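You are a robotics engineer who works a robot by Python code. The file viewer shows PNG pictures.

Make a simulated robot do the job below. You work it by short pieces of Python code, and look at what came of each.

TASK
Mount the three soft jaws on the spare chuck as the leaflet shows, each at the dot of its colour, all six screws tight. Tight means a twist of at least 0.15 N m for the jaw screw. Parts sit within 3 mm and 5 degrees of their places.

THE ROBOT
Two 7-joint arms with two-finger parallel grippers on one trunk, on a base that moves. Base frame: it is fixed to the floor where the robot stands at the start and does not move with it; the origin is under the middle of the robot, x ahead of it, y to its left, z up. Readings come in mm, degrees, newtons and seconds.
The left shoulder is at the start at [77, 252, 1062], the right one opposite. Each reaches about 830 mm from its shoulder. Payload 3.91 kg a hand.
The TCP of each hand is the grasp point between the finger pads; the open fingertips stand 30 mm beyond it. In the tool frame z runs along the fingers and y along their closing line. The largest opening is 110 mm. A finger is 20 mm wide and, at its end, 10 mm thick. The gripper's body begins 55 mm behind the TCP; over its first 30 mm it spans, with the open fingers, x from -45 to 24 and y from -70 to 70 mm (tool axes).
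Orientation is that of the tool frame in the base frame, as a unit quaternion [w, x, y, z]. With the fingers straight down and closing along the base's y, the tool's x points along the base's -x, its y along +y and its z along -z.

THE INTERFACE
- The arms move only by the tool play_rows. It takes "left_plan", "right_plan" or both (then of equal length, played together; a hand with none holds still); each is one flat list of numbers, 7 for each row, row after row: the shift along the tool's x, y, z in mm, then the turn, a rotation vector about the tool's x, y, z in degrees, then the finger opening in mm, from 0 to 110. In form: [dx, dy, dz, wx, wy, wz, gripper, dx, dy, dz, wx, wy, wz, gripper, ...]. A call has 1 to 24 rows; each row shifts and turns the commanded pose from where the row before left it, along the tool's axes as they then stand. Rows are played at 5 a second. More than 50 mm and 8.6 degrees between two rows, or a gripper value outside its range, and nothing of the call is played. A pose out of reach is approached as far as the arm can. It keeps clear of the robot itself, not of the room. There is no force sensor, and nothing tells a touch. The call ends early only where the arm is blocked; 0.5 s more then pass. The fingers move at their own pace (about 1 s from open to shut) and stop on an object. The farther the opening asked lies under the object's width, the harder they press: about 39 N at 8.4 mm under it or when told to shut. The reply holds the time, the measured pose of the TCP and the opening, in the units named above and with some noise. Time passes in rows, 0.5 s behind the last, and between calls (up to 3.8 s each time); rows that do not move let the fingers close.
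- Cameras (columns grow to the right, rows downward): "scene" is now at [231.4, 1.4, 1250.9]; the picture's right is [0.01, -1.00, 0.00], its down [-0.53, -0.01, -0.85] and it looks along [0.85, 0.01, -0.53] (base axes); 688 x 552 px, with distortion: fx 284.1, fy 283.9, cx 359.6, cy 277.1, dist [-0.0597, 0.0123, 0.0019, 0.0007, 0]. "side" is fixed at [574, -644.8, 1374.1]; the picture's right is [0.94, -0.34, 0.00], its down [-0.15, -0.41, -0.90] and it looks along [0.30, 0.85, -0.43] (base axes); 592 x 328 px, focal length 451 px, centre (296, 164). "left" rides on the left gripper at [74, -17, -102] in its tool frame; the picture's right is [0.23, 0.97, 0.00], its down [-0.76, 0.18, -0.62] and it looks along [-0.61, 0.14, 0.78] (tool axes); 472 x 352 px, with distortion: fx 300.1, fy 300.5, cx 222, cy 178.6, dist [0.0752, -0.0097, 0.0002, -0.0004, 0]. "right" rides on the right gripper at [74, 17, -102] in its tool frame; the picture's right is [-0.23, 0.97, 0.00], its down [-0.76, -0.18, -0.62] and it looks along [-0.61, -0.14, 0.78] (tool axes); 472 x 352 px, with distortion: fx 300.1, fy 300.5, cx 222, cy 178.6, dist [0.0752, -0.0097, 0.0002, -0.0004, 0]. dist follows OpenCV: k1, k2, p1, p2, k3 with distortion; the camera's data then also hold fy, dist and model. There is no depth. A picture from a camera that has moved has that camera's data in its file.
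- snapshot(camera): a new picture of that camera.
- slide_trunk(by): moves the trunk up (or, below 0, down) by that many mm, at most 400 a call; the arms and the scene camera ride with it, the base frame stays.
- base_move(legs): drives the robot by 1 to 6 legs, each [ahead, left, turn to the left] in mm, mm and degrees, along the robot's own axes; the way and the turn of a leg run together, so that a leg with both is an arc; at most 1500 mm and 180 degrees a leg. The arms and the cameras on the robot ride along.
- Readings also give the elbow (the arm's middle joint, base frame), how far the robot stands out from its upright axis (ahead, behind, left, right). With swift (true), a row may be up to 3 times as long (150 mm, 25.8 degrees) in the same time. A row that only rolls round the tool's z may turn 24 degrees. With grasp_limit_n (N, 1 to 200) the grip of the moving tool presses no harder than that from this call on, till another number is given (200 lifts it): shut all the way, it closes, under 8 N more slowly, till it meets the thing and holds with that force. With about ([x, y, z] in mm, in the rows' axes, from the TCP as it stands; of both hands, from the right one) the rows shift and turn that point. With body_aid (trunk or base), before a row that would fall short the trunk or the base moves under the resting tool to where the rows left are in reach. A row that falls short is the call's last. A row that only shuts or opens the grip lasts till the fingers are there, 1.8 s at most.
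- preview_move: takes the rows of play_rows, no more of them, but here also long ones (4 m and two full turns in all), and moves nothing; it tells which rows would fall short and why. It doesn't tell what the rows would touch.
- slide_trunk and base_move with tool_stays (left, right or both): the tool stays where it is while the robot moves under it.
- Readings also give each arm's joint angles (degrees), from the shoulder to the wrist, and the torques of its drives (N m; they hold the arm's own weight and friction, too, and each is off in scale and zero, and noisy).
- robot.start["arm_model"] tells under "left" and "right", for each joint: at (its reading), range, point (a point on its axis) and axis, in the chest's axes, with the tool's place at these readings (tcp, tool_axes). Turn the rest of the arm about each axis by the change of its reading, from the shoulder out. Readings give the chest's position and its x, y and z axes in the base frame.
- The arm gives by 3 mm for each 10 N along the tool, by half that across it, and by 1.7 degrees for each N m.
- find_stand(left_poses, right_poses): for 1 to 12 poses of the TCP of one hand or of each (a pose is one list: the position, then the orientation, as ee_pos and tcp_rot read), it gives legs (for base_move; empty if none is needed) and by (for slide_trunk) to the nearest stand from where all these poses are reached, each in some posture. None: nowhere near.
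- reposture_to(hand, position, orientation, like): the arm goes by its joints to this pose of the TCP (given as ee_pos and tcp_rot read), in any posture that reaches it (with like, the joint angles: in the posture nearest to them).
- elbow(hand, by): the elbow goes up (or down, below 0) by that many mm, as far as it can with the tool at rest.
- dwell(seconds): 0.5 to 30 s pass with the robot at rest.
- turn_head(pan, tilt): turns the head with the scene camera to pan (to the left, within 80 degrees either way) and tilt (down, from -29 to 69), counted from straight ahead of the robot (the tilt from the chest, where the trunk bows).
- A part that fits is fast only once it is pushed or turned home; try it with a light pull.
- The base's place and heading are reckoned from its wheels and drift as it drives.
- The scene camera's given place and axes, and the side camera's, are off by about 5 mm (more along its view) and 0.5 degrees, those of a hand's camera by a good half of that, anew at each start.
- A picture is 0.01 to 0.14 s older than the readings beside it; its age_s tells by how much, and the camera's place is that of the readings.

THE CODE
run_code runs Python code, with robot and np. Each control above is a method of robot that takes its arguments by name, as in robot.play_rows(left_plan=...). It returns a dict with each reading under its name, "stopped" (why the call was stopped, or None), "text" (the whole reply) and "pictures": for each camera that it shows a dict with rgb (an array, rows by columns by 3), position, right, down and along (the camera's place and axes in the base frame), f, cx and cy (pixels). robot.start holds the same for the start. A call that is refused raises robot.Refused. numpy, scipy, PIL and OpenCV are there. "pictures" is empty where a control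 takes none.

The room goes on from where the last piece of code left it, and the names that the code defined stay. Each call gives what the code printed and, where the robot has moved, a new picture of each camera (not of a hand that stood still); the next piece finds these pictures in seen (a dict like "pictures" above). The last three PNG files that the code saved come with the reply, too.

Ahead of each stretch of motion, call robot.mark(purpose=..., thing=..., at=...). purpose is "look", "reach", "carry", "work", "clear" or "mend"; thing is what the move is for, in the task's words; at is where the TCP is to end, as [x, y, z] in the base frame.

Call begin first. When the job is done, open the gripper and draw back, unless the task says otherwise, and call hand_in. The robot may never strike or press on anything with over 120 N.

Request:
begin()

```text
The code runs in /workdir/runs/start0.
clock: 0.0
left_ee_pos: [543.0, 290.5, 1074.7]
left_tcp_rot: [-0.001, 0.0, 1.0, 0.0]
left_finger_gap: 109.9
left_joint angles: [135.5, 44.2, -74.5, 85.9, 98.6, -115.2, 44.9]
left_joint torques: [16.86, -1.33, 7.61, -0.81, 0.08, 0.04, -0.01]
left_elbow: [328.3, 461.4, 1129.5]
right_ee_pos: [320.4, -174.5, 1066.4]
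right_tcp_rot: [0.0, 0.0, 1.0, 0.0]
right_finger_gap: 110.0
right_joint angles: [128.9, 39.7, -54.3, 130.9, -57.6, 115.2, -79.7]
right_joint torques: [13.1, -0.61, 6.04, -3.31, 0.0, -0.03, -0.04]
right_elbow: [343.5, -447.3, 1109.9]
trunk travel left (down, up): [-325.0, 189.0]
robot x, y, heading: [2.5, 2.8, 0.0]
stands out: [596.0, 311.0, 539.0, 522.0]
chest position: [60.4, -1.2, 1073.5]
chest axes: [[0.8457, 0.0, -0.5337], [0.0, 1.0, 0.0], [0.5337, 0.0, 0.8457]]
head pan, tilt: [0.9, 31.7]
at 0 s; pictures: scene, right, left, side
```

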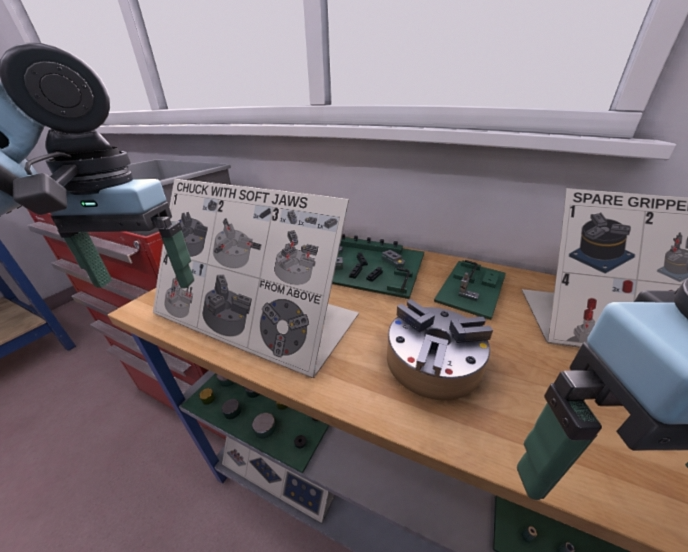

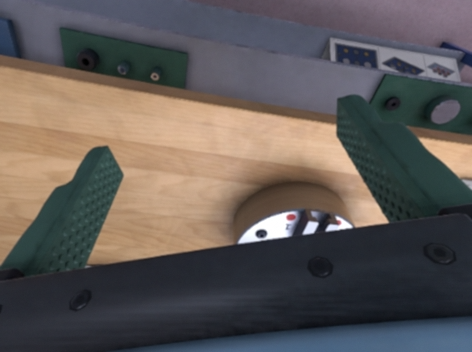

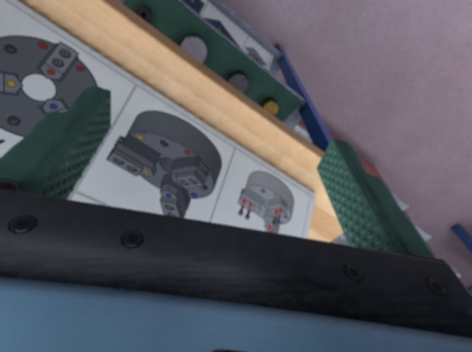

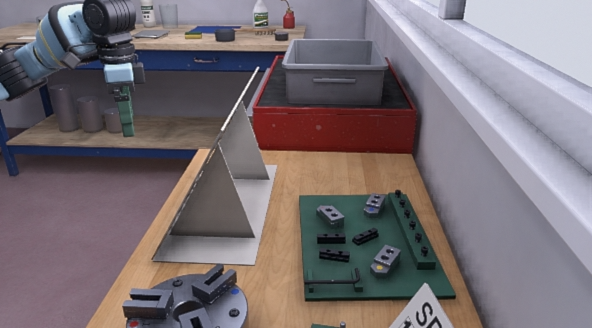

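```python
import numpy as np, cv2, os
from PIL import Image
print(robot.start.keys())
print({k:v for k,v in robot.start.items() if k not in ('pictures','text')})
P=robot.start['pictures']
for k,v in P.items(): print(k,{a:b for a,b in v.items() if a!='rgb'})
def crop(p,box,s,name):
    im=p['rgb'] if isinstance(p,dict) else p
    x0,y0,x1,y1=box
    c=cv2.resize(im[y0:y1,x0:x1],None,fx=s,fy=s,interpolation=cv2.INTER_CUBIC)
    Image.fromarray(c).save(name)
crop(P['scene'],(145,170,365,385),5,'a.png')
crop(P['scene'],(325,225,525,410),5,'b.png')
crop(P['side'],(280,175,470,328),6,'c.png')
```

```text
dict_keys(['stopped', 'text', 'clock', 'left_ee_pos', 'left_tcp_rot', 'left_finger_gap', 'left_joint angles', 'left_joint torques', 'left_elbow', 'right_ee_pos', 'right_tcp_rot', 'right_finger_gap', 'right_joint angles', 'right_joint torques', 'right_elbow', 'trunk travel left (down, up)', 'robot x, y, heading', 'stands out', 'chest position', 'chest axes', 'head pan, tilt', 'pictures', 'arm_model'])
{'stopped': None, 'clock': 0.0, 'left_ee_pos': [543.0, 290.5, 1074.7], 'left_tcp_rot': [-0.001, 0.0, 1.0, 0.0], 'left_finger_gap': 109.9, 'left_joint angles': [135.5, 44.2, -74.5, 85.9, 98.6, -115.2, 44.9], 'left_joint torques': [16.86, -1.33, 7.61, -0.81, 0.08, 0.04, -0.01], 'left_elbow': [328.3, 461.4, 1129.5], 'right_ee_pos': [320.4, -174.5, 1066.4], 'right_tcp_rot': [0.0, 0.0, 1.0, 0.0], 'right_finger_gap': 110.0, 'right_joint angles': [128.9, 39.7, -54.3, 130.9, -57.6, 115.2, -79.7], 'right_joint torques': [13.1, -0.61, 6.04, -3.31, 0.0, -0.03, -0.04], 'right_elbow': [343.5, -447.3, 1109.9], 'trunk travel left (down, up)': [-325.0, 189.0], 'robot x, y, heading': [2.5, 2.8, 0.0], 'stands out': [596.0, 311.0, 539.0, 522.0], 'chest position': [60.4, -1.2, 1073.5], 'chest axes':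 [[0.8457, 0.0, -0.5337], [0.0, 1.0, 0.0], [0.5337, 0.0, 0.8457]], 'head pan, tilt': [0.9, 31.7], 'arm_model': {'left': {'at': [135.53, 44.24, -74.51, 85.9, 98.58, -115.17, 44.92], 'range': [[-66.0, 170.0], [-23.0, 147.0], [-147.0, 147.0], [2.0, 144.0], [-164.0, 164.0], [-115.0, 115.0], [-172.0, 172.0]], 'point': [[20.0, 182.0, 0.0], [20.0, 252.0, 0.0], [70.1, 321.7, 51.0], [195.4, 463.5, 190.1], [240.9, 423.1, 273.0], [306.8, 289.6, 419.6], [336.1, 289.6, 373.1]], 'axis': [[0.0, -1.0, 0.0], [-0.7136, 0.0, 0.7006], [-0.5019, -0.6977, -0.5112], [0.8182, -0.1914, -0.5421], [-0.3156, 0.6387, -0.7018], [-0.5972, -0.7084, -0.3761], [-0.5332, 0.0003, 0.846]], 'slides': [False, False, False, False, False, False, False], 'tcp': [408.1, 289.6, 258.8], 'tool_axes': [[-0.846, -0.0005, -0.5332], [-0.0003, 1.0, -0.0005], [0.5332, -0.0003, -0.846]]}, 'right': {'at': [128.9, 39.66, -54.35, 130.87, -57.59, 115.16, -79.69], 'range': [[-66.0, 170.0], [-23.0, 147.0], [-147.0, 147.0], [2.0, 144.0], [-164.0, 164.0], [-115.0, 115.0], [-172.0, 172.0]], 'point': [[20.0, -182.0, 0.0], [20.0, -252.0, 0.0], [79.8, -315.7, 48.3], [220.5, -445.6, 184.3], [199.1, -360.3, 237.4], [123.1, -174.2, 294.4], [152.5, -174.2, 247.9]], 'axis': [[0.0, -1.0, 0.0], [0.628, 0.0, -0.7782], [0.5991, -0.6382, 0.4835], [-0.7998, -0.4487, 0.3988], [-0.3636, 0.8907, 0.2729], [-0.8319, -0.1787, -0.5254], [0.534, -0.0003, -0.8455]], 'slides': [False, False, False, False, False, False, False], 'tcp': [224.6, -174.3, 133.7], 'tool_axes': [[-0.8455, 0.0004, -0.534], [0.0005, 1.0, -0.0001], [0.534, -0.0003, -0.8455]]}}}
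scene {'position': array([ 231.4,    1.4, 1250.9]), 'right': array([ 0.0149, -0.9999,  0.    ]), 'down': array([-0.5259, -0.0078, -0.8505]), 'along': array([ 0.8504,  0.0127, -0.5259]), 'f': 284.1, 'cx': 359.6, 'cy': 277.1, 'fy': 283.9, 'dist': array([-0.0597,  0.0123,  0.0019,  0.0007,  0.    ]), 'model': 'radial', 'age_s': 0.022}
right {'position': array([ 247.5, -156.4, 1168.9]), 'right': array([2.272e-01, 9.739e-01, 1.000e-04]), 'down': array([ 0.7604, -0.1775,  0.6248]), 'along': array([ 0.6084, -0.1419, -0.7809]), 'f': 300.1, 'cx': 222.0, 'cy': 178.6, 'fy': 300.5, 'dist': array([ 0.0752, -0.0097,  0.0002, -0.0004,  0.    ]), 'model': 'radial', 'age_s': 0.018}
left {'position': array([ 468.6,  272. , 1177.5]), 'right': array([-2.283e-01,  9.736e-01,  1.000e-04]), 'down': array([0.7617, 0.1785, 0.6229]), 'along': array([ 0.6065,  0.1422, -0.7823]), 'f': 300.1, 'cx': 222.0, 'cy': 178.6, 'fy': 300.5, 'dist': array([ 0.0752, -0.0097,  0.0002, -0.0004,  0.    ]), 'model': 'radial', 'age_s': 0.019}
side {'position': array([ 574. , -644.8, 1374.1]), 'right': array([ 0.9415, -0.337 ,  0.    ]), 'down': array([-0.1451, -0.4052, -0.9026]), 'along': array([ 0.3042,  0.8498, -0.4304]), 'f': 450.6, 'cx': 296.0, 'cy': 164.0, 'age_s': 0.11}
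at 0 s; pictures: a.png, b.png, c.png
```

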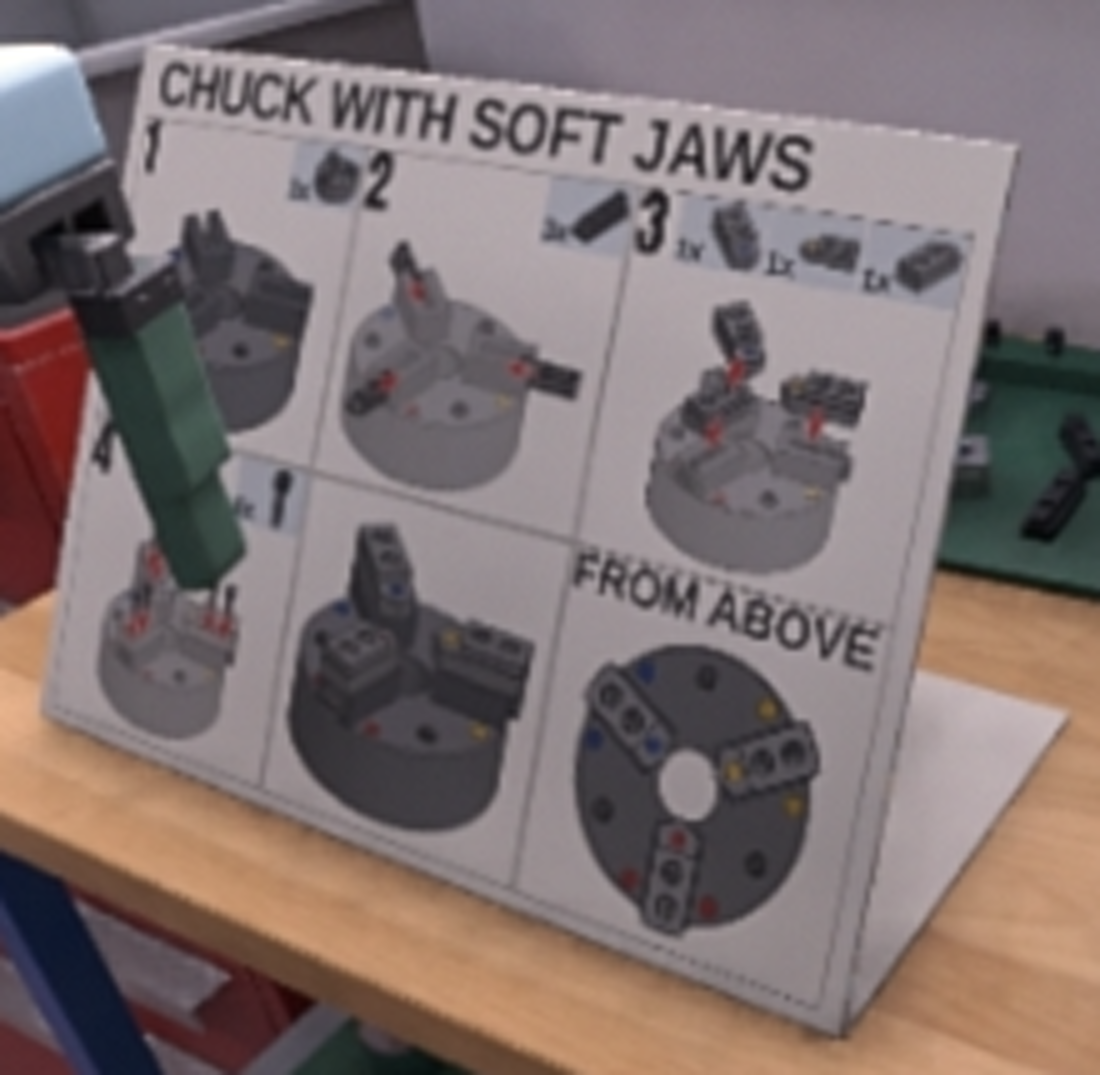

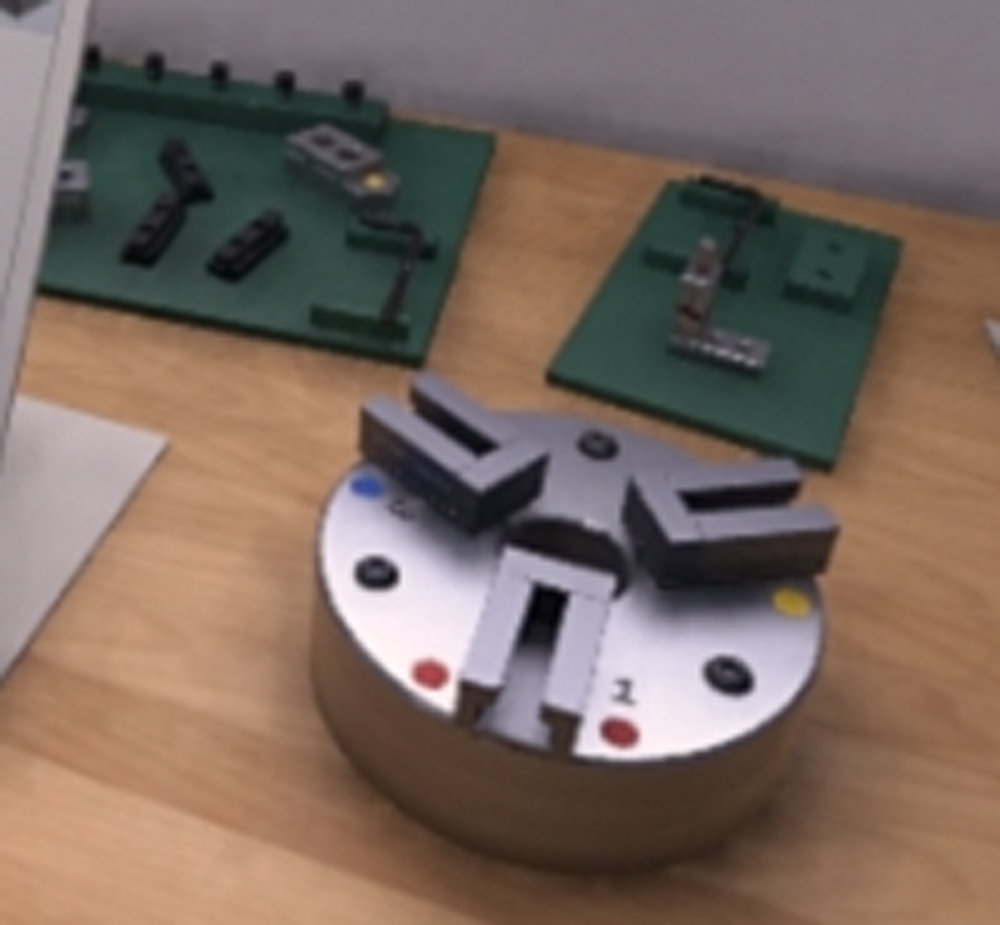

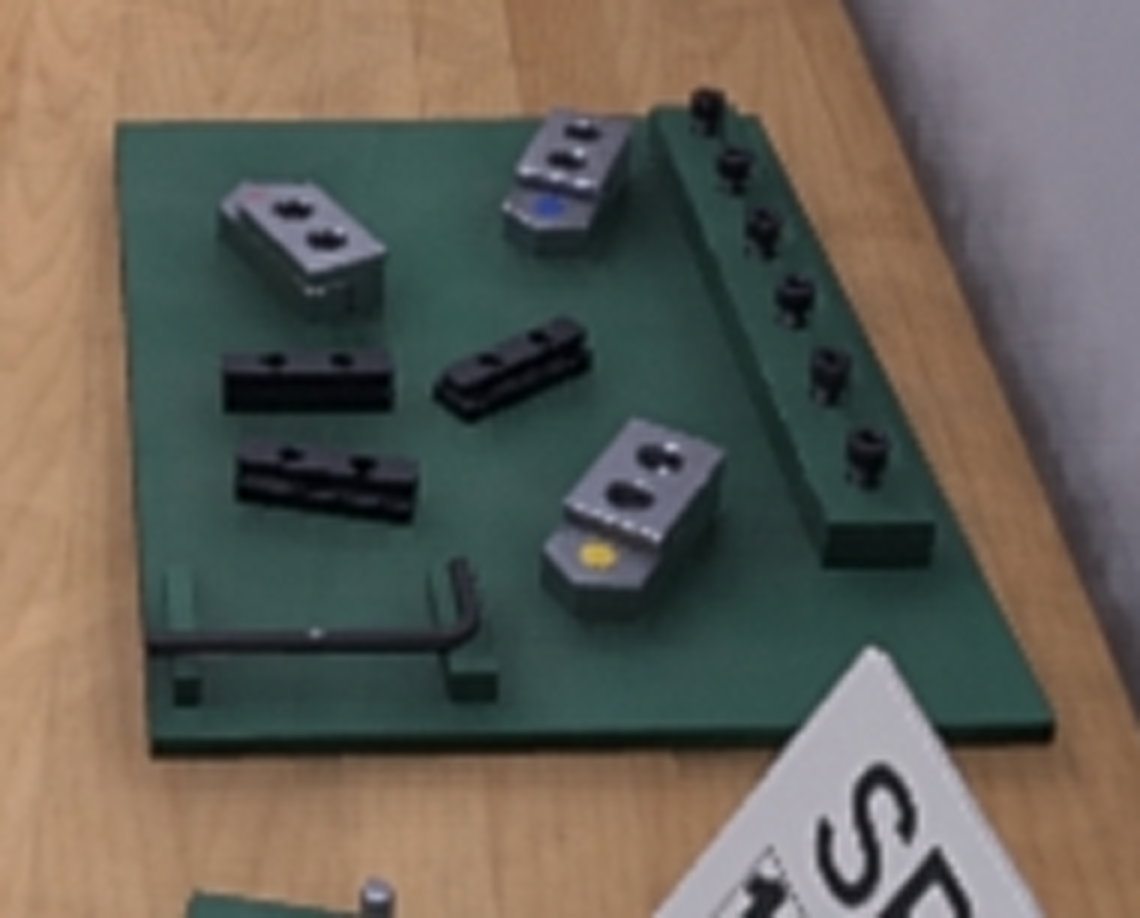

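```python
from scipy.spatial.transform import Rotation as Rot
from scipy.optimize import least_squares
def camR(p): return np.array([p['right'],p['down'],p['along']],float)
def camK(p): return np.array([[p['f'],0,p['cx']],[0,p.get('fy',p['f']),p['cy']],[0,0,1.]])
def camD(p): return np.array(p.get('dist',np.zeros(5)),float)
def proj(p,X):
    X=np.atleast_2d(np.array(X,float))
    c=(X-p['position'])@camR(p).T
    x=c[:,0]/c[:,2]; y=c[:,1]/c[:,2]
    k1,k2,p1,p2,k3=camD(p); r2=x*x+y*y
    rad=1+k1*r2+k2*r2**2+k3*r2**3
    xd=x*rad+2*p1*x*y+p2*(r2+2*x*x); yd=y*rad+p1*(r2+2*y*y)+2*p2*x*y
    K=camK(p)
    return np.stack([K[0,0]*xd+K[0,2],K[1,1]*yd+K[1,2]],1)
def ray(p,uv):
    uv=np.array(uv,float).reshape(-1,1,2)
    n=cv2.undistortPointsIter(uv,camK(p),camD(p),None,None,(cv2.TERM_CRITERIA_COUNT,50,1e-9)).reshape(-1,2)
    d=np.c_[n,np.ones(len(n))]@np.linalg.inv(camR(p)).T
    return d/np.linalg.norm(d,axis=1,keepdims=True)
def onz(p,uv,z):
    d=ray(p,uv); t=(z-p['position'][2])/d[:,2]
    r=p['position']+d*t[:,None]
    return r[0] if len(r)==1 else r
def tri(obs):
    A=np.zeros((3,3));b=np.zeros(3)
    for p,uv in obs:
        d=ray(p,uv)[0];M=np.eye(3)-np.outer(d,d);A+=M;b+=M@p['position']
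    X=np.linalg.solve(A,b)
    return X,[np.round(proj(p,X)[0]-uv,1) for p,uv in obs]
def snap(cam,n=1):
    ims=[]
    for i in range(n):
        r=robot.snapshot(camera=cam); p=r['pictures'][cam]; ims.append(p['rgb'].astype(np.float32))
    p=dict(p); p['f32']=np.mean(ims,0); p['rgb']=np.clip(p['f32']+.5,0,255).astype(np.uint8)
    return p
def crop(p,box,s,name,grid=10,gam=1.0,pts=None,lines=None):
    im=p['rgb'] if isinstance(p,dict) else p
    if isinstance(p,dict) and 'f32' in p: im=p['f32']
    x0,y0,x1,y1=box
    c=cv2.resize(im[y0:y1,x0:x1].astype(np.float32),None,fx=s,fy=s,interpolation=cv2.INTER_CUBIC)
    c=(255*(np.clip(c,0,255)/255)**gam).astype(np.uint8).copy()
    f=lambda q:(int(round((q[0]-x0+.5)*s-.5)),int(round((q[1]-y0+.5)*s-.5)))
    if grid:
        for x in range((x0//grid+1)*grid,x1,grid):
            X=f((x,0))[0]; cv2.line(c,(X,0),(X,8),(255,255,0),1); cv2.putText(c,str(x),(X-12,20),0,0.38,(255,255,0),1)
        for y in range((y0//grid+1)*grid,y1,grid):
            Y=f((0,y))[1]; cv2.line(c,(0,Y),(8,Y),(255,255,0),1); cv2.putText(c,str(y),(10,Y+4),0,0.38,(255,255,0),1)
    if pts is not None:
        for q in pts: cv2.drawMarker(c,f(q),(255,0,255),cv2.MARKER_CROSS,9,1)
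    if lines is not None:
        for L in lines:
            cv2.polylines(c,[np.array([f(q) for q in L],np.int32)],False,(0,255,0),1,cv2.LINE_AA)
    Image.fromarray(c).save(name)
    return c
np.set_printoptions(precision=2,suppress=True,linewidth=160)
r=robot.snapshot(camera='scene'); print(r['text'])
S0=snap('scene',6); D0=snap('side',6)
print(S0['position'],S0['along'])
crop(S0,(375,285,505,405),8,'a.png',gam=0.8)
crop(D0,(110,250,260,328),7,'b.png',gam=0.8)
crop(S0,(325,225,430,305),10,'c.png',gam=0.7)
```

```text
taken
[ 231.4    1.4 1250.9] [ 0.85  0.01 -0.53]
at 0 s; pictures: a.png, b.png, c.png
```

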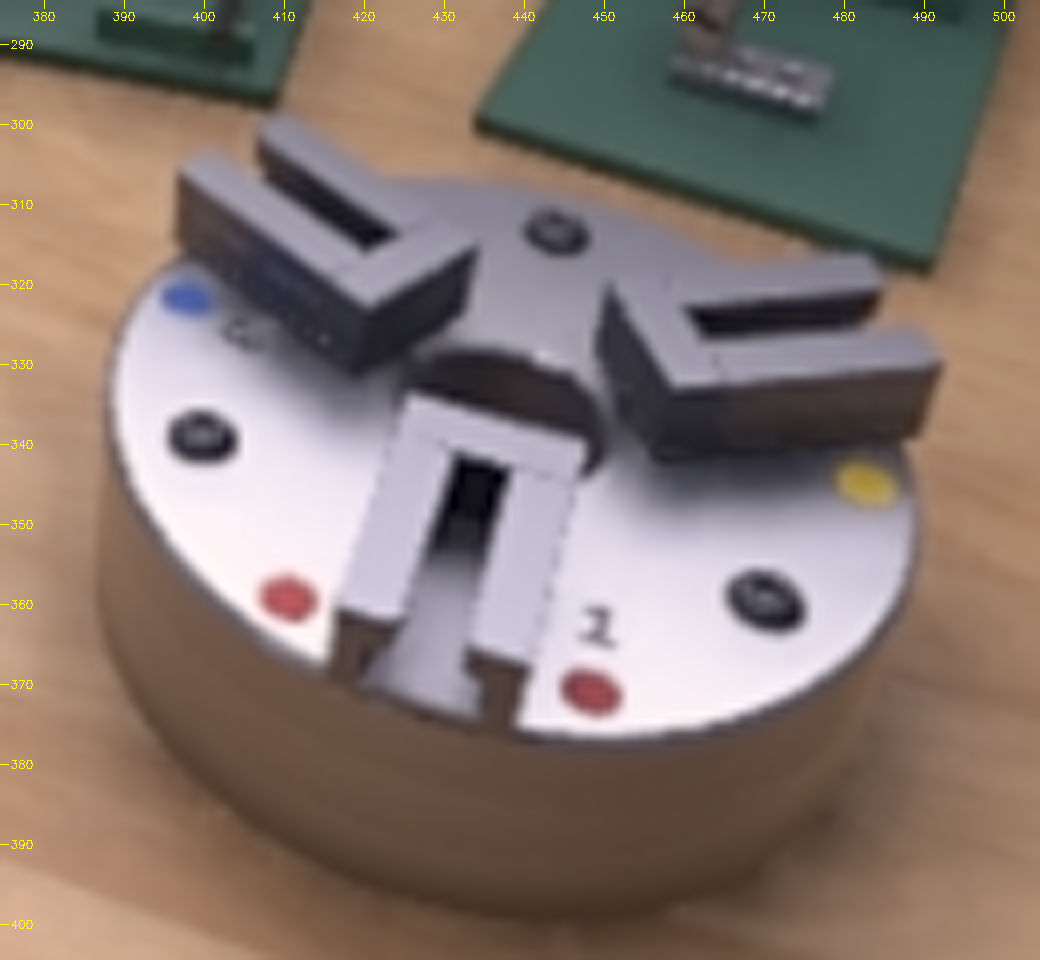

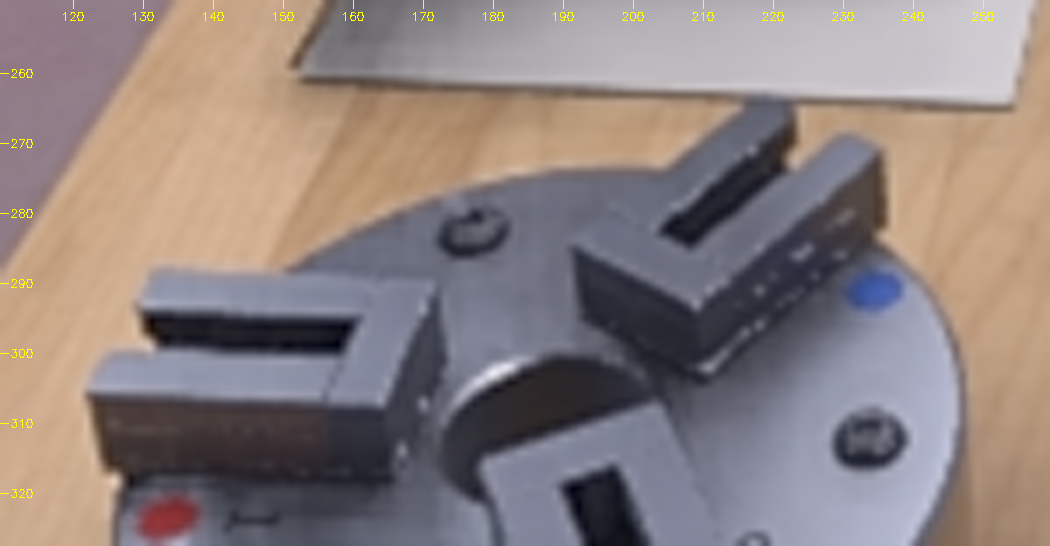

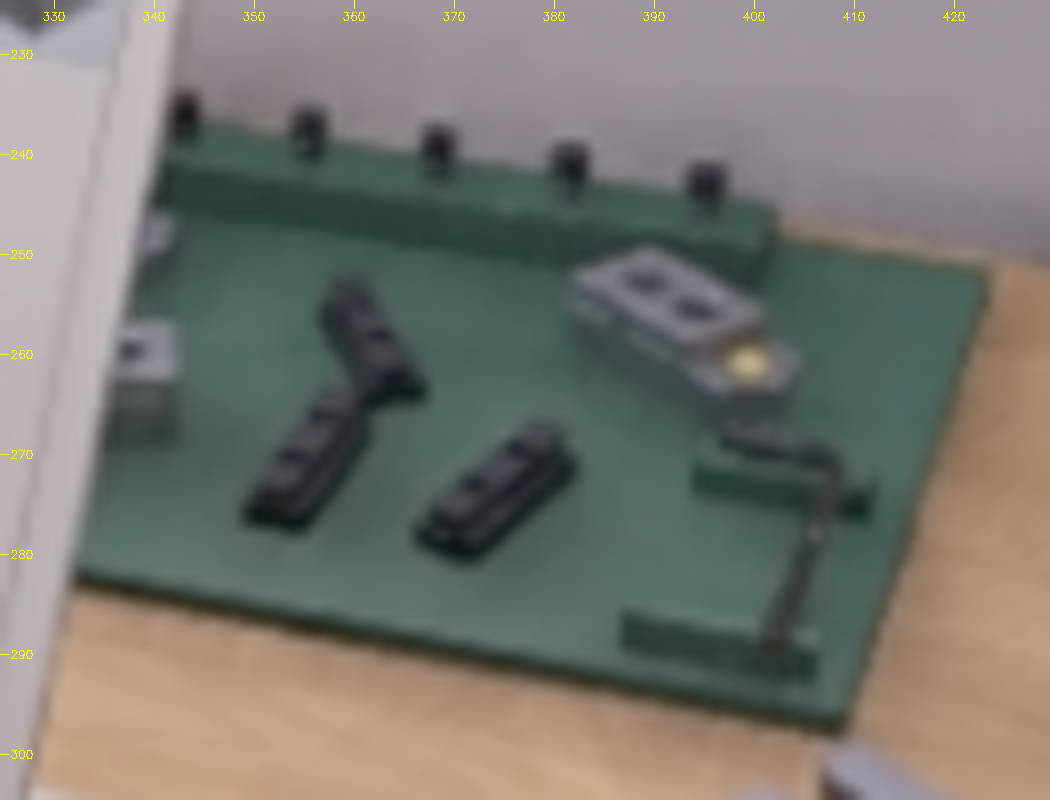

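```python
pairs={'red1':((448.4,371.1),(133.5,323.5)),'boltRB':((399.9,339.1),(177.3,282.5)),'boltBY':((444.0,313.4),(233.8,312.3)),
'ydot':((399.4,260.8),(379.0,267.1)),'matNR':((409.3,297),(304.7,297.8)),'matFR':((423.5,251.5),(455.3,293.7)),'scr6':((395.3,242),(424,248)),
'mjR_out_r':((440.8,367.5),(122.2,305.8)),'mjR_in_r':((447.8,340),(165,307.8)),'mjR_in_l':((425.5,333.5),(172,290)),'mjB_in1':((420.5,322.7),(191.5,285)),'mjB_in2':((434.2,315),(209,293.5)),
'leafbase':((358,312.8),(254.5,264.3))}
for k,(a,b) in pairs.items():
    X,e=tri([(S0,a),(D0,b)]); print(k,X,e)
crop(D0,(290,180,465,310),6,'a.png',gam=0.7)
crop(S0,(150,170,365,385),5,'b.png',gam=1,grid=0)
L0=snap('left',6); R0=snap('right',6)
crop(L0,(0,0,330,250),3,'c.png',gam=0.8,grid=0)
```

```text
red1 [ 520.03 -128.51  906.56] [array([0. , 0.1]), array([ 0.1, -0.1])]
boltRB [586.94 -62.16 906.95] [array([0.1, 0.3]), array([ 0.2, -0.3])]
boltBY [ 655.97 -154.02  907.25] [array([0.3, 0.5]), array([ 0.4, -0.7])]
ydot [923.36 -98.93 875.49] [array([0.2, 0.5]), array([ 0.2, -0.8])]
matNR [ 781.23 -108.52  856.2 ] [array([0. , 0.1]), array([ 0. , -0.1])]
matFR [1020.17 -184.62  857.51] [array([0.1, 0.2]), array([ 0.1, -0.3])]
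scr6 [1015.37  -95.02  890.37] [array([0.1, 0.4]), array([ 0.2, -0.6])]
mjR_out_r [ 508.83 -111.36  927.26] [array([0.1, 0.2]), array([ 0.2, -0.2])]
mjR_in_r [ 564.52 -135.17  927.24] [array([0.2, 0.3]), array([ 0.2, -0.3])]
mjR_in_l [ 577.69 -101.84  928.07] [array([0.3, 0.6]), array([ 0.4, -0.7])]
mjB_in1 [606.   -98.52 926.59] [array([0.3, 0.6]), array([ 0.4, -0.7])]
mjB_in2 [ 626.95 -126.33  927.05] [array([0.2, 0.4]), array([ 0.3, -0.6])]
leafbase [728.02  12.26 849.74] [array([0.1, 0.1]), array([ 0.1, -0.1])]
at 0 s; pictures: a.png, b.png, c.png
```

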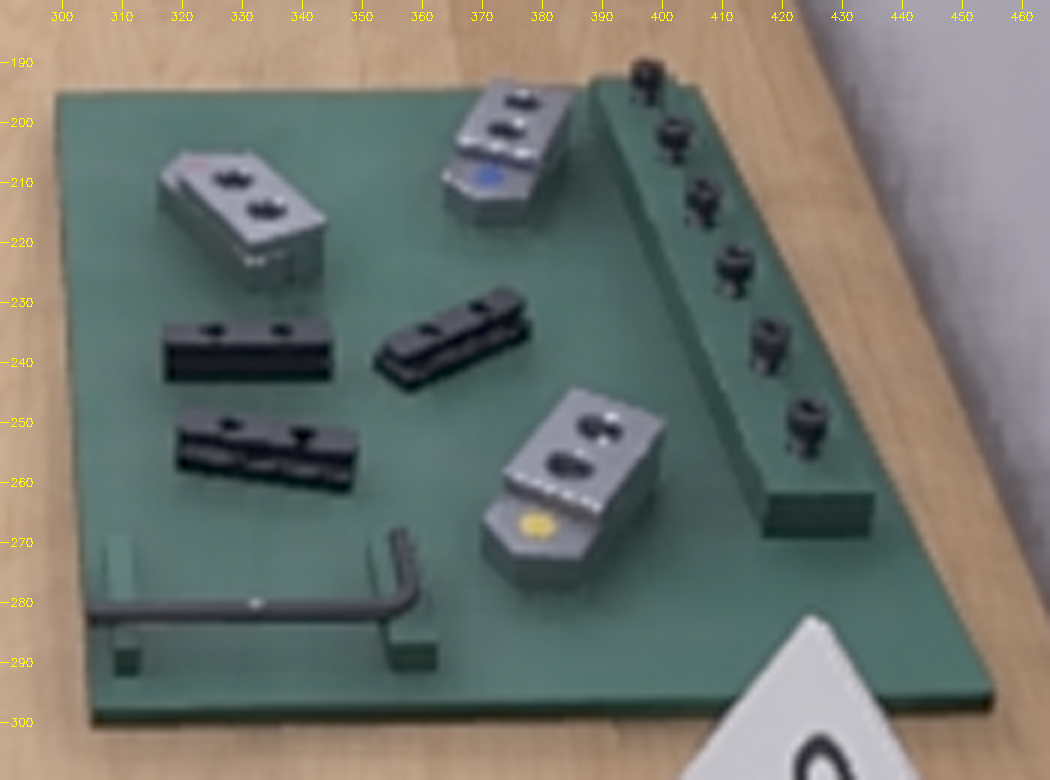

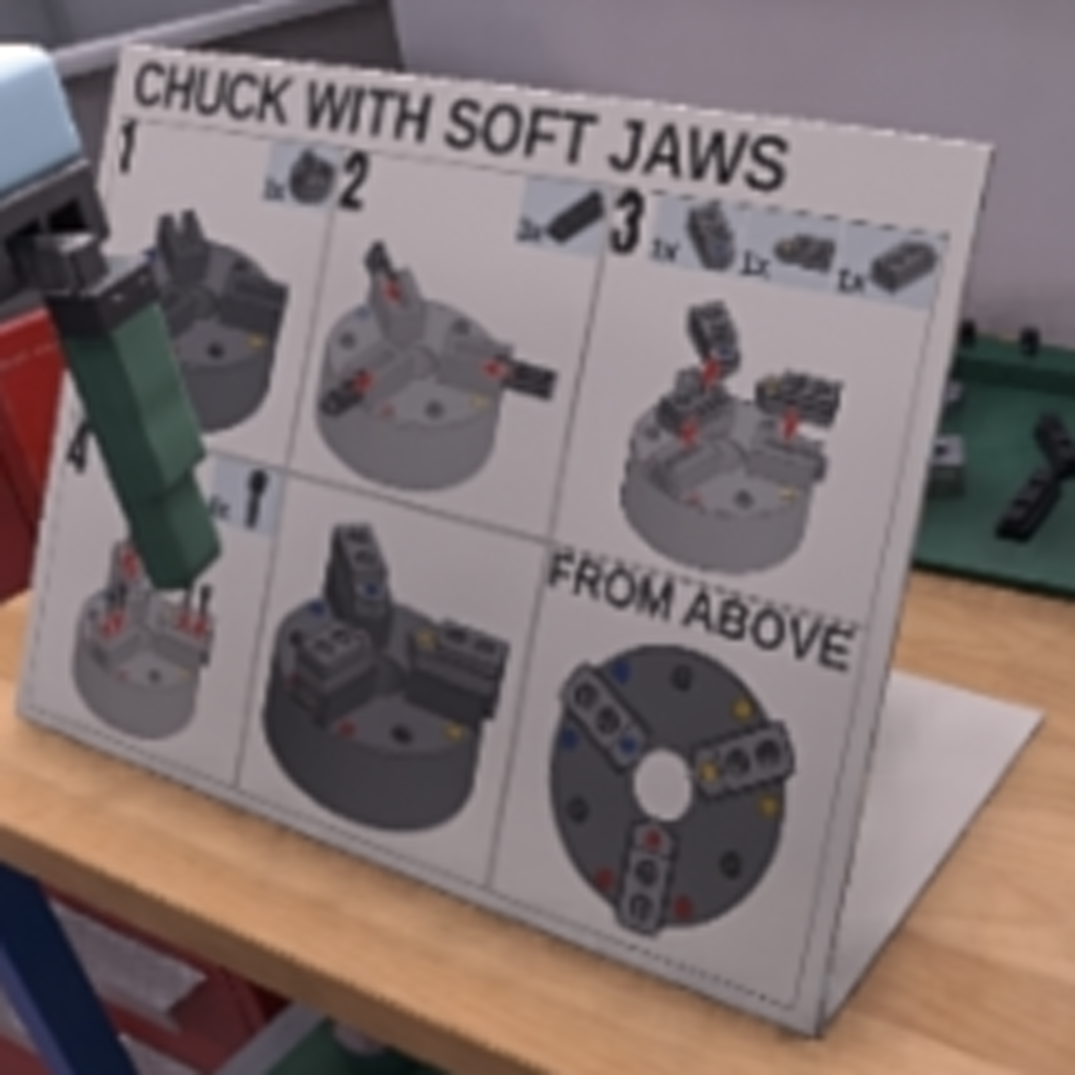

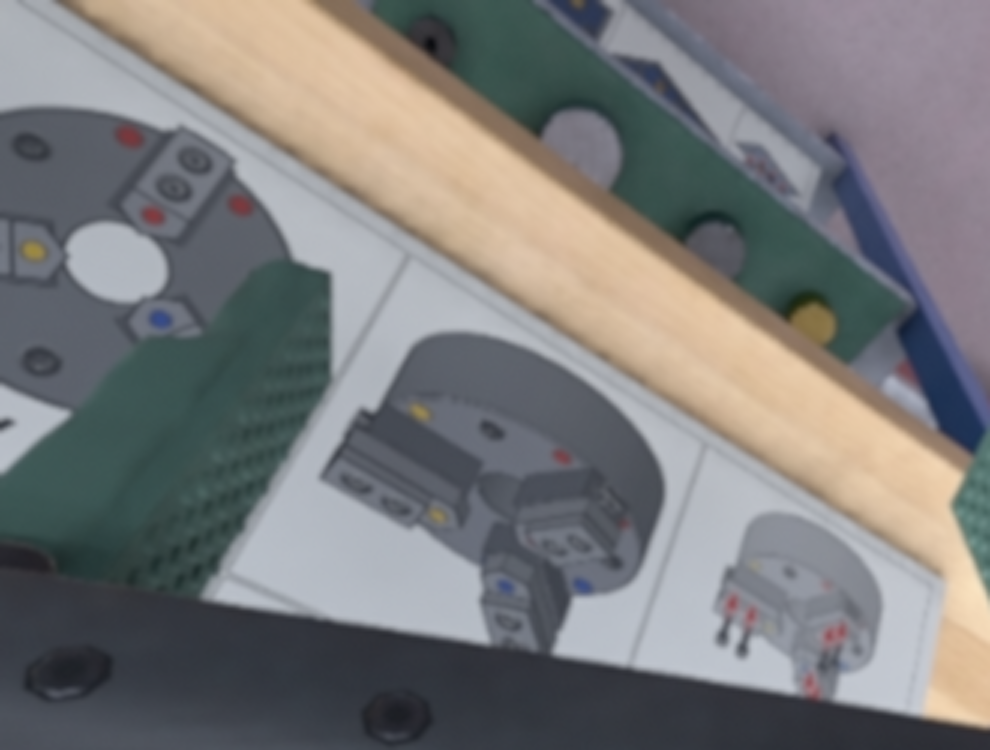

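```python
crop(S0,(0,100,688,552),2,'a.png',grid=20)
crop(D0,(0,0,592,328),2,'b.png',grid=20)
th=np.radians(-17.7); U=np.array([np.cos(th),np.sin(th),0]); V=np.array([-np.sin(th),np.cos(th),0]); Z=np.array([0,0,1.])
def uv(X): X=np.array(X); return np.round(np.stack([X@U,X@V,X[...,2]],-1),1)
def topmap(p,z,xr,yr,s):
    xs=np.arange(xr[1],xr[0],-1/s); ys=np.arange(yr[1],yr[0],-1/s)
    XX,YY=np.meshgrid(xs,ys,indexing='ij')
    q=proj(p,np.c_[XX.ravel(),YY.ravel(),np.full(XX.size,z)]).reshape(len(xs),len(ys),2).astype(np.float32)
    return cv2.remap(p['rgb'],q[...,0],q[...,1],cv2.INTER_CUBIC)
m=topmap(S0,850,(250,1200),(-700,700),0.75)
for x in range(300,1200,100):
    cv2.putText(m,str(x),(0,int((1200-x)*.75)),0,.4,(255,255,0)); cv2.line(m,(0,int((1200-x)*.75)),(1050,int((1200-x)*.75)),(255,255,0),1)
for y in range(-600,700,100):
    cv2.putText(m,str(y),(int((700-y)*.75),10),0,.4,(255,255,0)); cv2.line(m,(int((700-y)*.75),0),(int((700-y)*.75),720),(255,255,0),1)
Image.fromarray(m).save('c.png')
def qdown(yaw,tilt=0):
    # tool pointing down; yaw = direction (deg) of -tool x in the base; tilt>0 leans the fingers toward that direction
    R=Rot.from_euler('z',yaw,degrees=True)*Rot.from_euler('y',-tilt,degrees=True)*Rot.from_quat([0,1,0,0])
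    return R
def wq(R): q=R.as_quat(); return [float(q[3]),float(q[0]),float(q[1]),float(q[2])]
scr=[onz(D0,q,892) for q in [(397.3,191.5),(402,201.3),(406.8,211.8),(412.3,223),(418,235.2),(424.2,248)]]
print(np.array(scr)); print(uv(np.array(scr)))
for tilt in (0,20,35):
  for hand in ('left','right'):
    poses=[list(map(float,s+[0,0,25]))+wq(qdown(0,tilt)) for s in (scr[0],scr[5])]
    try: print(tilt,hand,robot.find_stand(**{hand+'_poses':poses})['text'])
    except Exception as e: print(tilt,hand,e)
```

```text
[[1077.43   99.27  892.  ]
 [1064.22   58.58  892.  ]
 [1050.72   18.53  892.  ]
 [1038.15  -21.07  892.  ]
 [1025.07  -60.49  892.  ]
 [1012.87  -98.52  892.  ]]
[[996.2 422.1 892. ]
 [996.  379.4 892. ]
 [995.3 337.1 892. ]
 [995.4 295.6 892. ]
 [994.9 254.  892. ]
 [994.9 214.1 892. ]]
0 left legs: [[300.0, 300.0, 0.0], [0.0, 0.0, -90.0]]
by: 0.0
0 right legs: [[300.0, 300.0, 0.0], [0.0, 0.0, 60.0]]
by: 0.0
20 left legs: [[225.0, 150.0, 0.0], [0.0, 0.0, -90.0]]
by: 0.0
20 right legs: [[300.0, 300.0, 0.0], [0.0, 0.0, 30.0]]
by: 0.0
35 left legs: [[225.0, 150.0, 0.0], [0.0, 0.0, -60.0]]
by: 0.0
35 right legs: [[300.0, 300.0, 0.0], [0.0, 0.0, 15.0]]
by: 0.0
at 0 s; pictures: scene, side, a.png, b.png, c.png
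```

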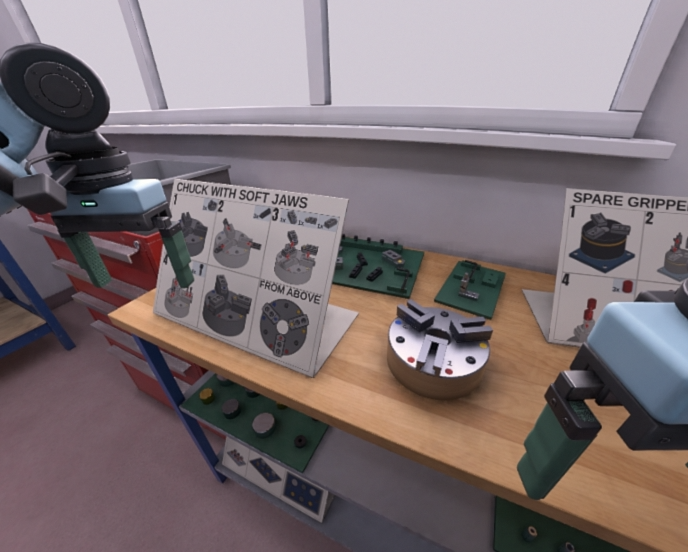

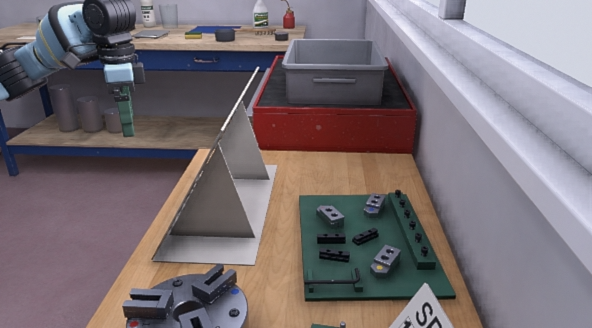

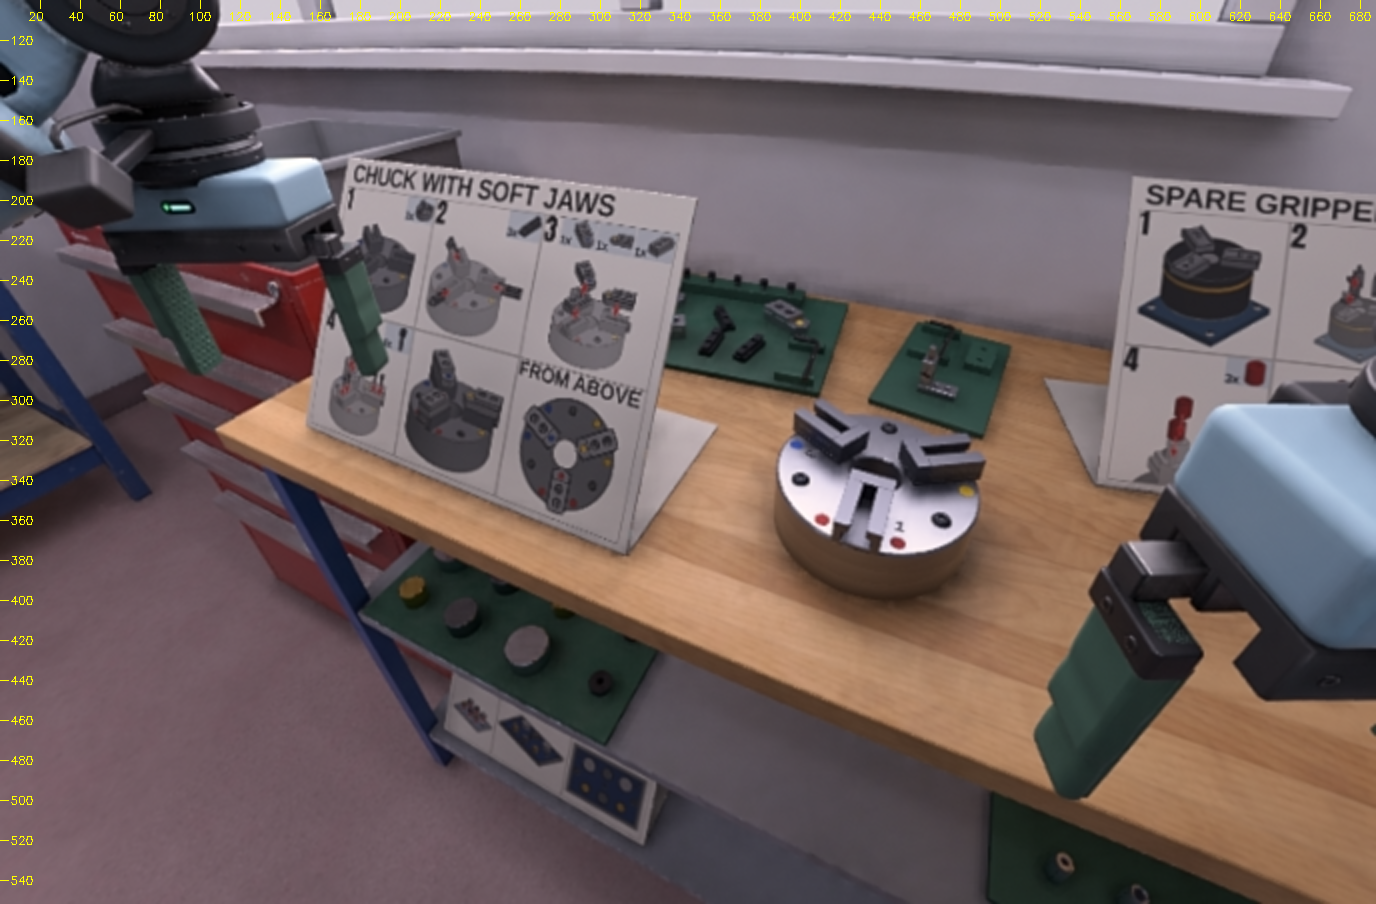

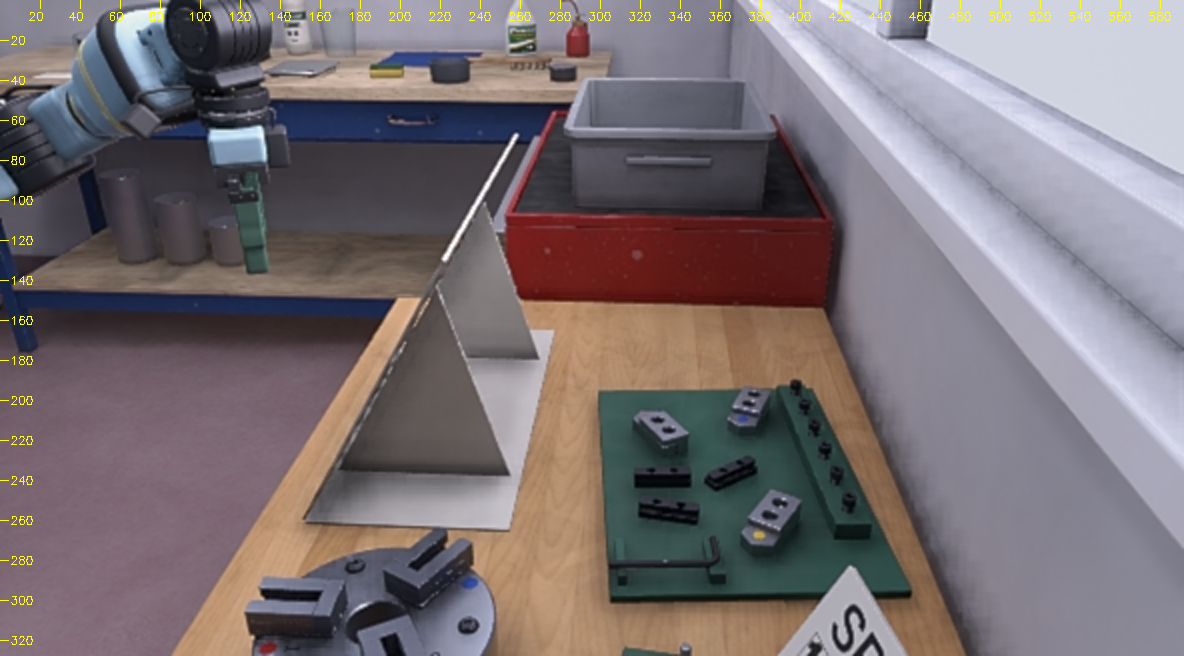

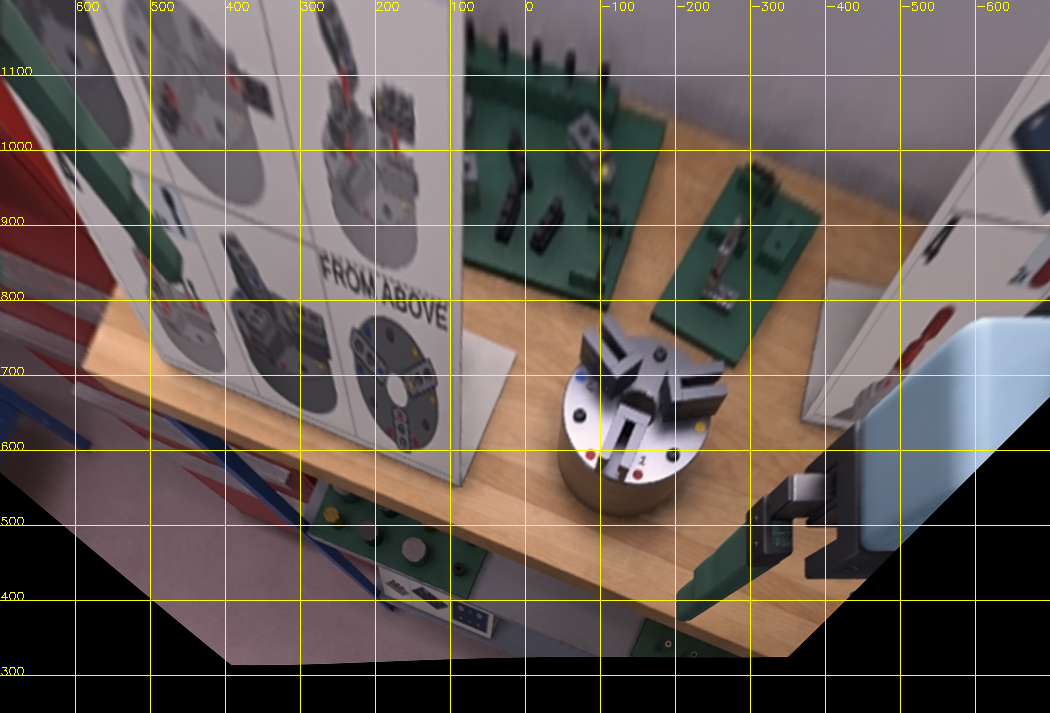

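```python
for k,(a,b) in {'leafTR':((348.5,198.7),(221,131)),'leafTL':((174.5,178.5),(258.5,67)),'leaf2TL':((566.5,188.3),(425,283))}.items():
    print(k,*tri([(S0,a),(D0,b)]))
robot.mark(purpose='look',thing='room between the base and the bench',at=robot.start['right_ee_pos'])
r=robot.turn_head(pan=0,tilt=69); print(r['text'])
S1=snap('scene',3); print({a:b for a,b in S1.items() if a not in('rgb','f32')})
crop(S1,(0,0,688,552),2,'a.png',grid=20,gam=0.7)
```

```text
leafTR [ 687.76   25.48 1115.72] [array([0.5, 1.5]), array([ 0.2, -1.6])]
leafTL [ 857.73  420.43 1115.5 ] [array([0.4, 0.9]), array([-0. , -0.8])]
leaf2TL [ 782.14 -393.83 1116.46] [array([0.4, 0.8]), array([ 0.5, -2. ])]
clock: 1.3
left_ee_pos: [543.0, 290.5, 1074.7]
left_tcp_rot: [-0.001, 0.0, 1.0, 0.0]
left_finger_gap: 109.9
left_joint angles: [135.5, 44.2, -74.5, 85.9, 98.6, -115.2, 44.9]
left_joint torques: [16.91, -1.42, 7.65, -0.87, 0.09, 0.04, 0.0]
left_elbow: [328.3, 461.4, 1129.5]
right_ee_pos: [320.5, -174.5, 1066.4]
right_tcp_rot: [0.0, 0.0, 1.0, 0.0]
right_finger_gap: 110.0
right_joint angles: [128.9, 39.7, -54.3, 130.9, -57.6, 115.2, -79.7]
right_joint torques: [13.07, -0.7, 6.01, -3.43, 0.0, -0.06, -0.04]
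right_elbow: [343.5, -447.3, 1109.9]
trunk travel left (down, up): [-325.0, 189.0]
robot x, y, heading: [2.5, 2.8, 0.0]
stands out: [596.0, 311.0, 539.0, 522.0]
chest position: [60.4, -1.2, 1073.5]
chest axes: [[0.8457, 0.0, -0.5337], [0.0, 1.0, 0.0], [0.5337, 0.0, 0.8457]]
head pan, tilt: [0.3, 57.0]
cut short: leg 1
{'position': array([ 210.6,    0.4, 1214. ]), 'right': array([ 0.01, -1.  ,  0.  ]), 'down': array([-0.84, -0.  , -0.54]), 'along': array([ 0.54,  0.  , -0.84]), 'f': 284.1, 'cx': 359.6, 'cy': 277.1, 'fy': 283.9, 'dist': array([-0.06,  0.01,  0.  ,  0.  ,  0.  ]), 'model': 'radial', 'age_s': 0.049}
at 1 s; pictures: scene, side, a.png
```

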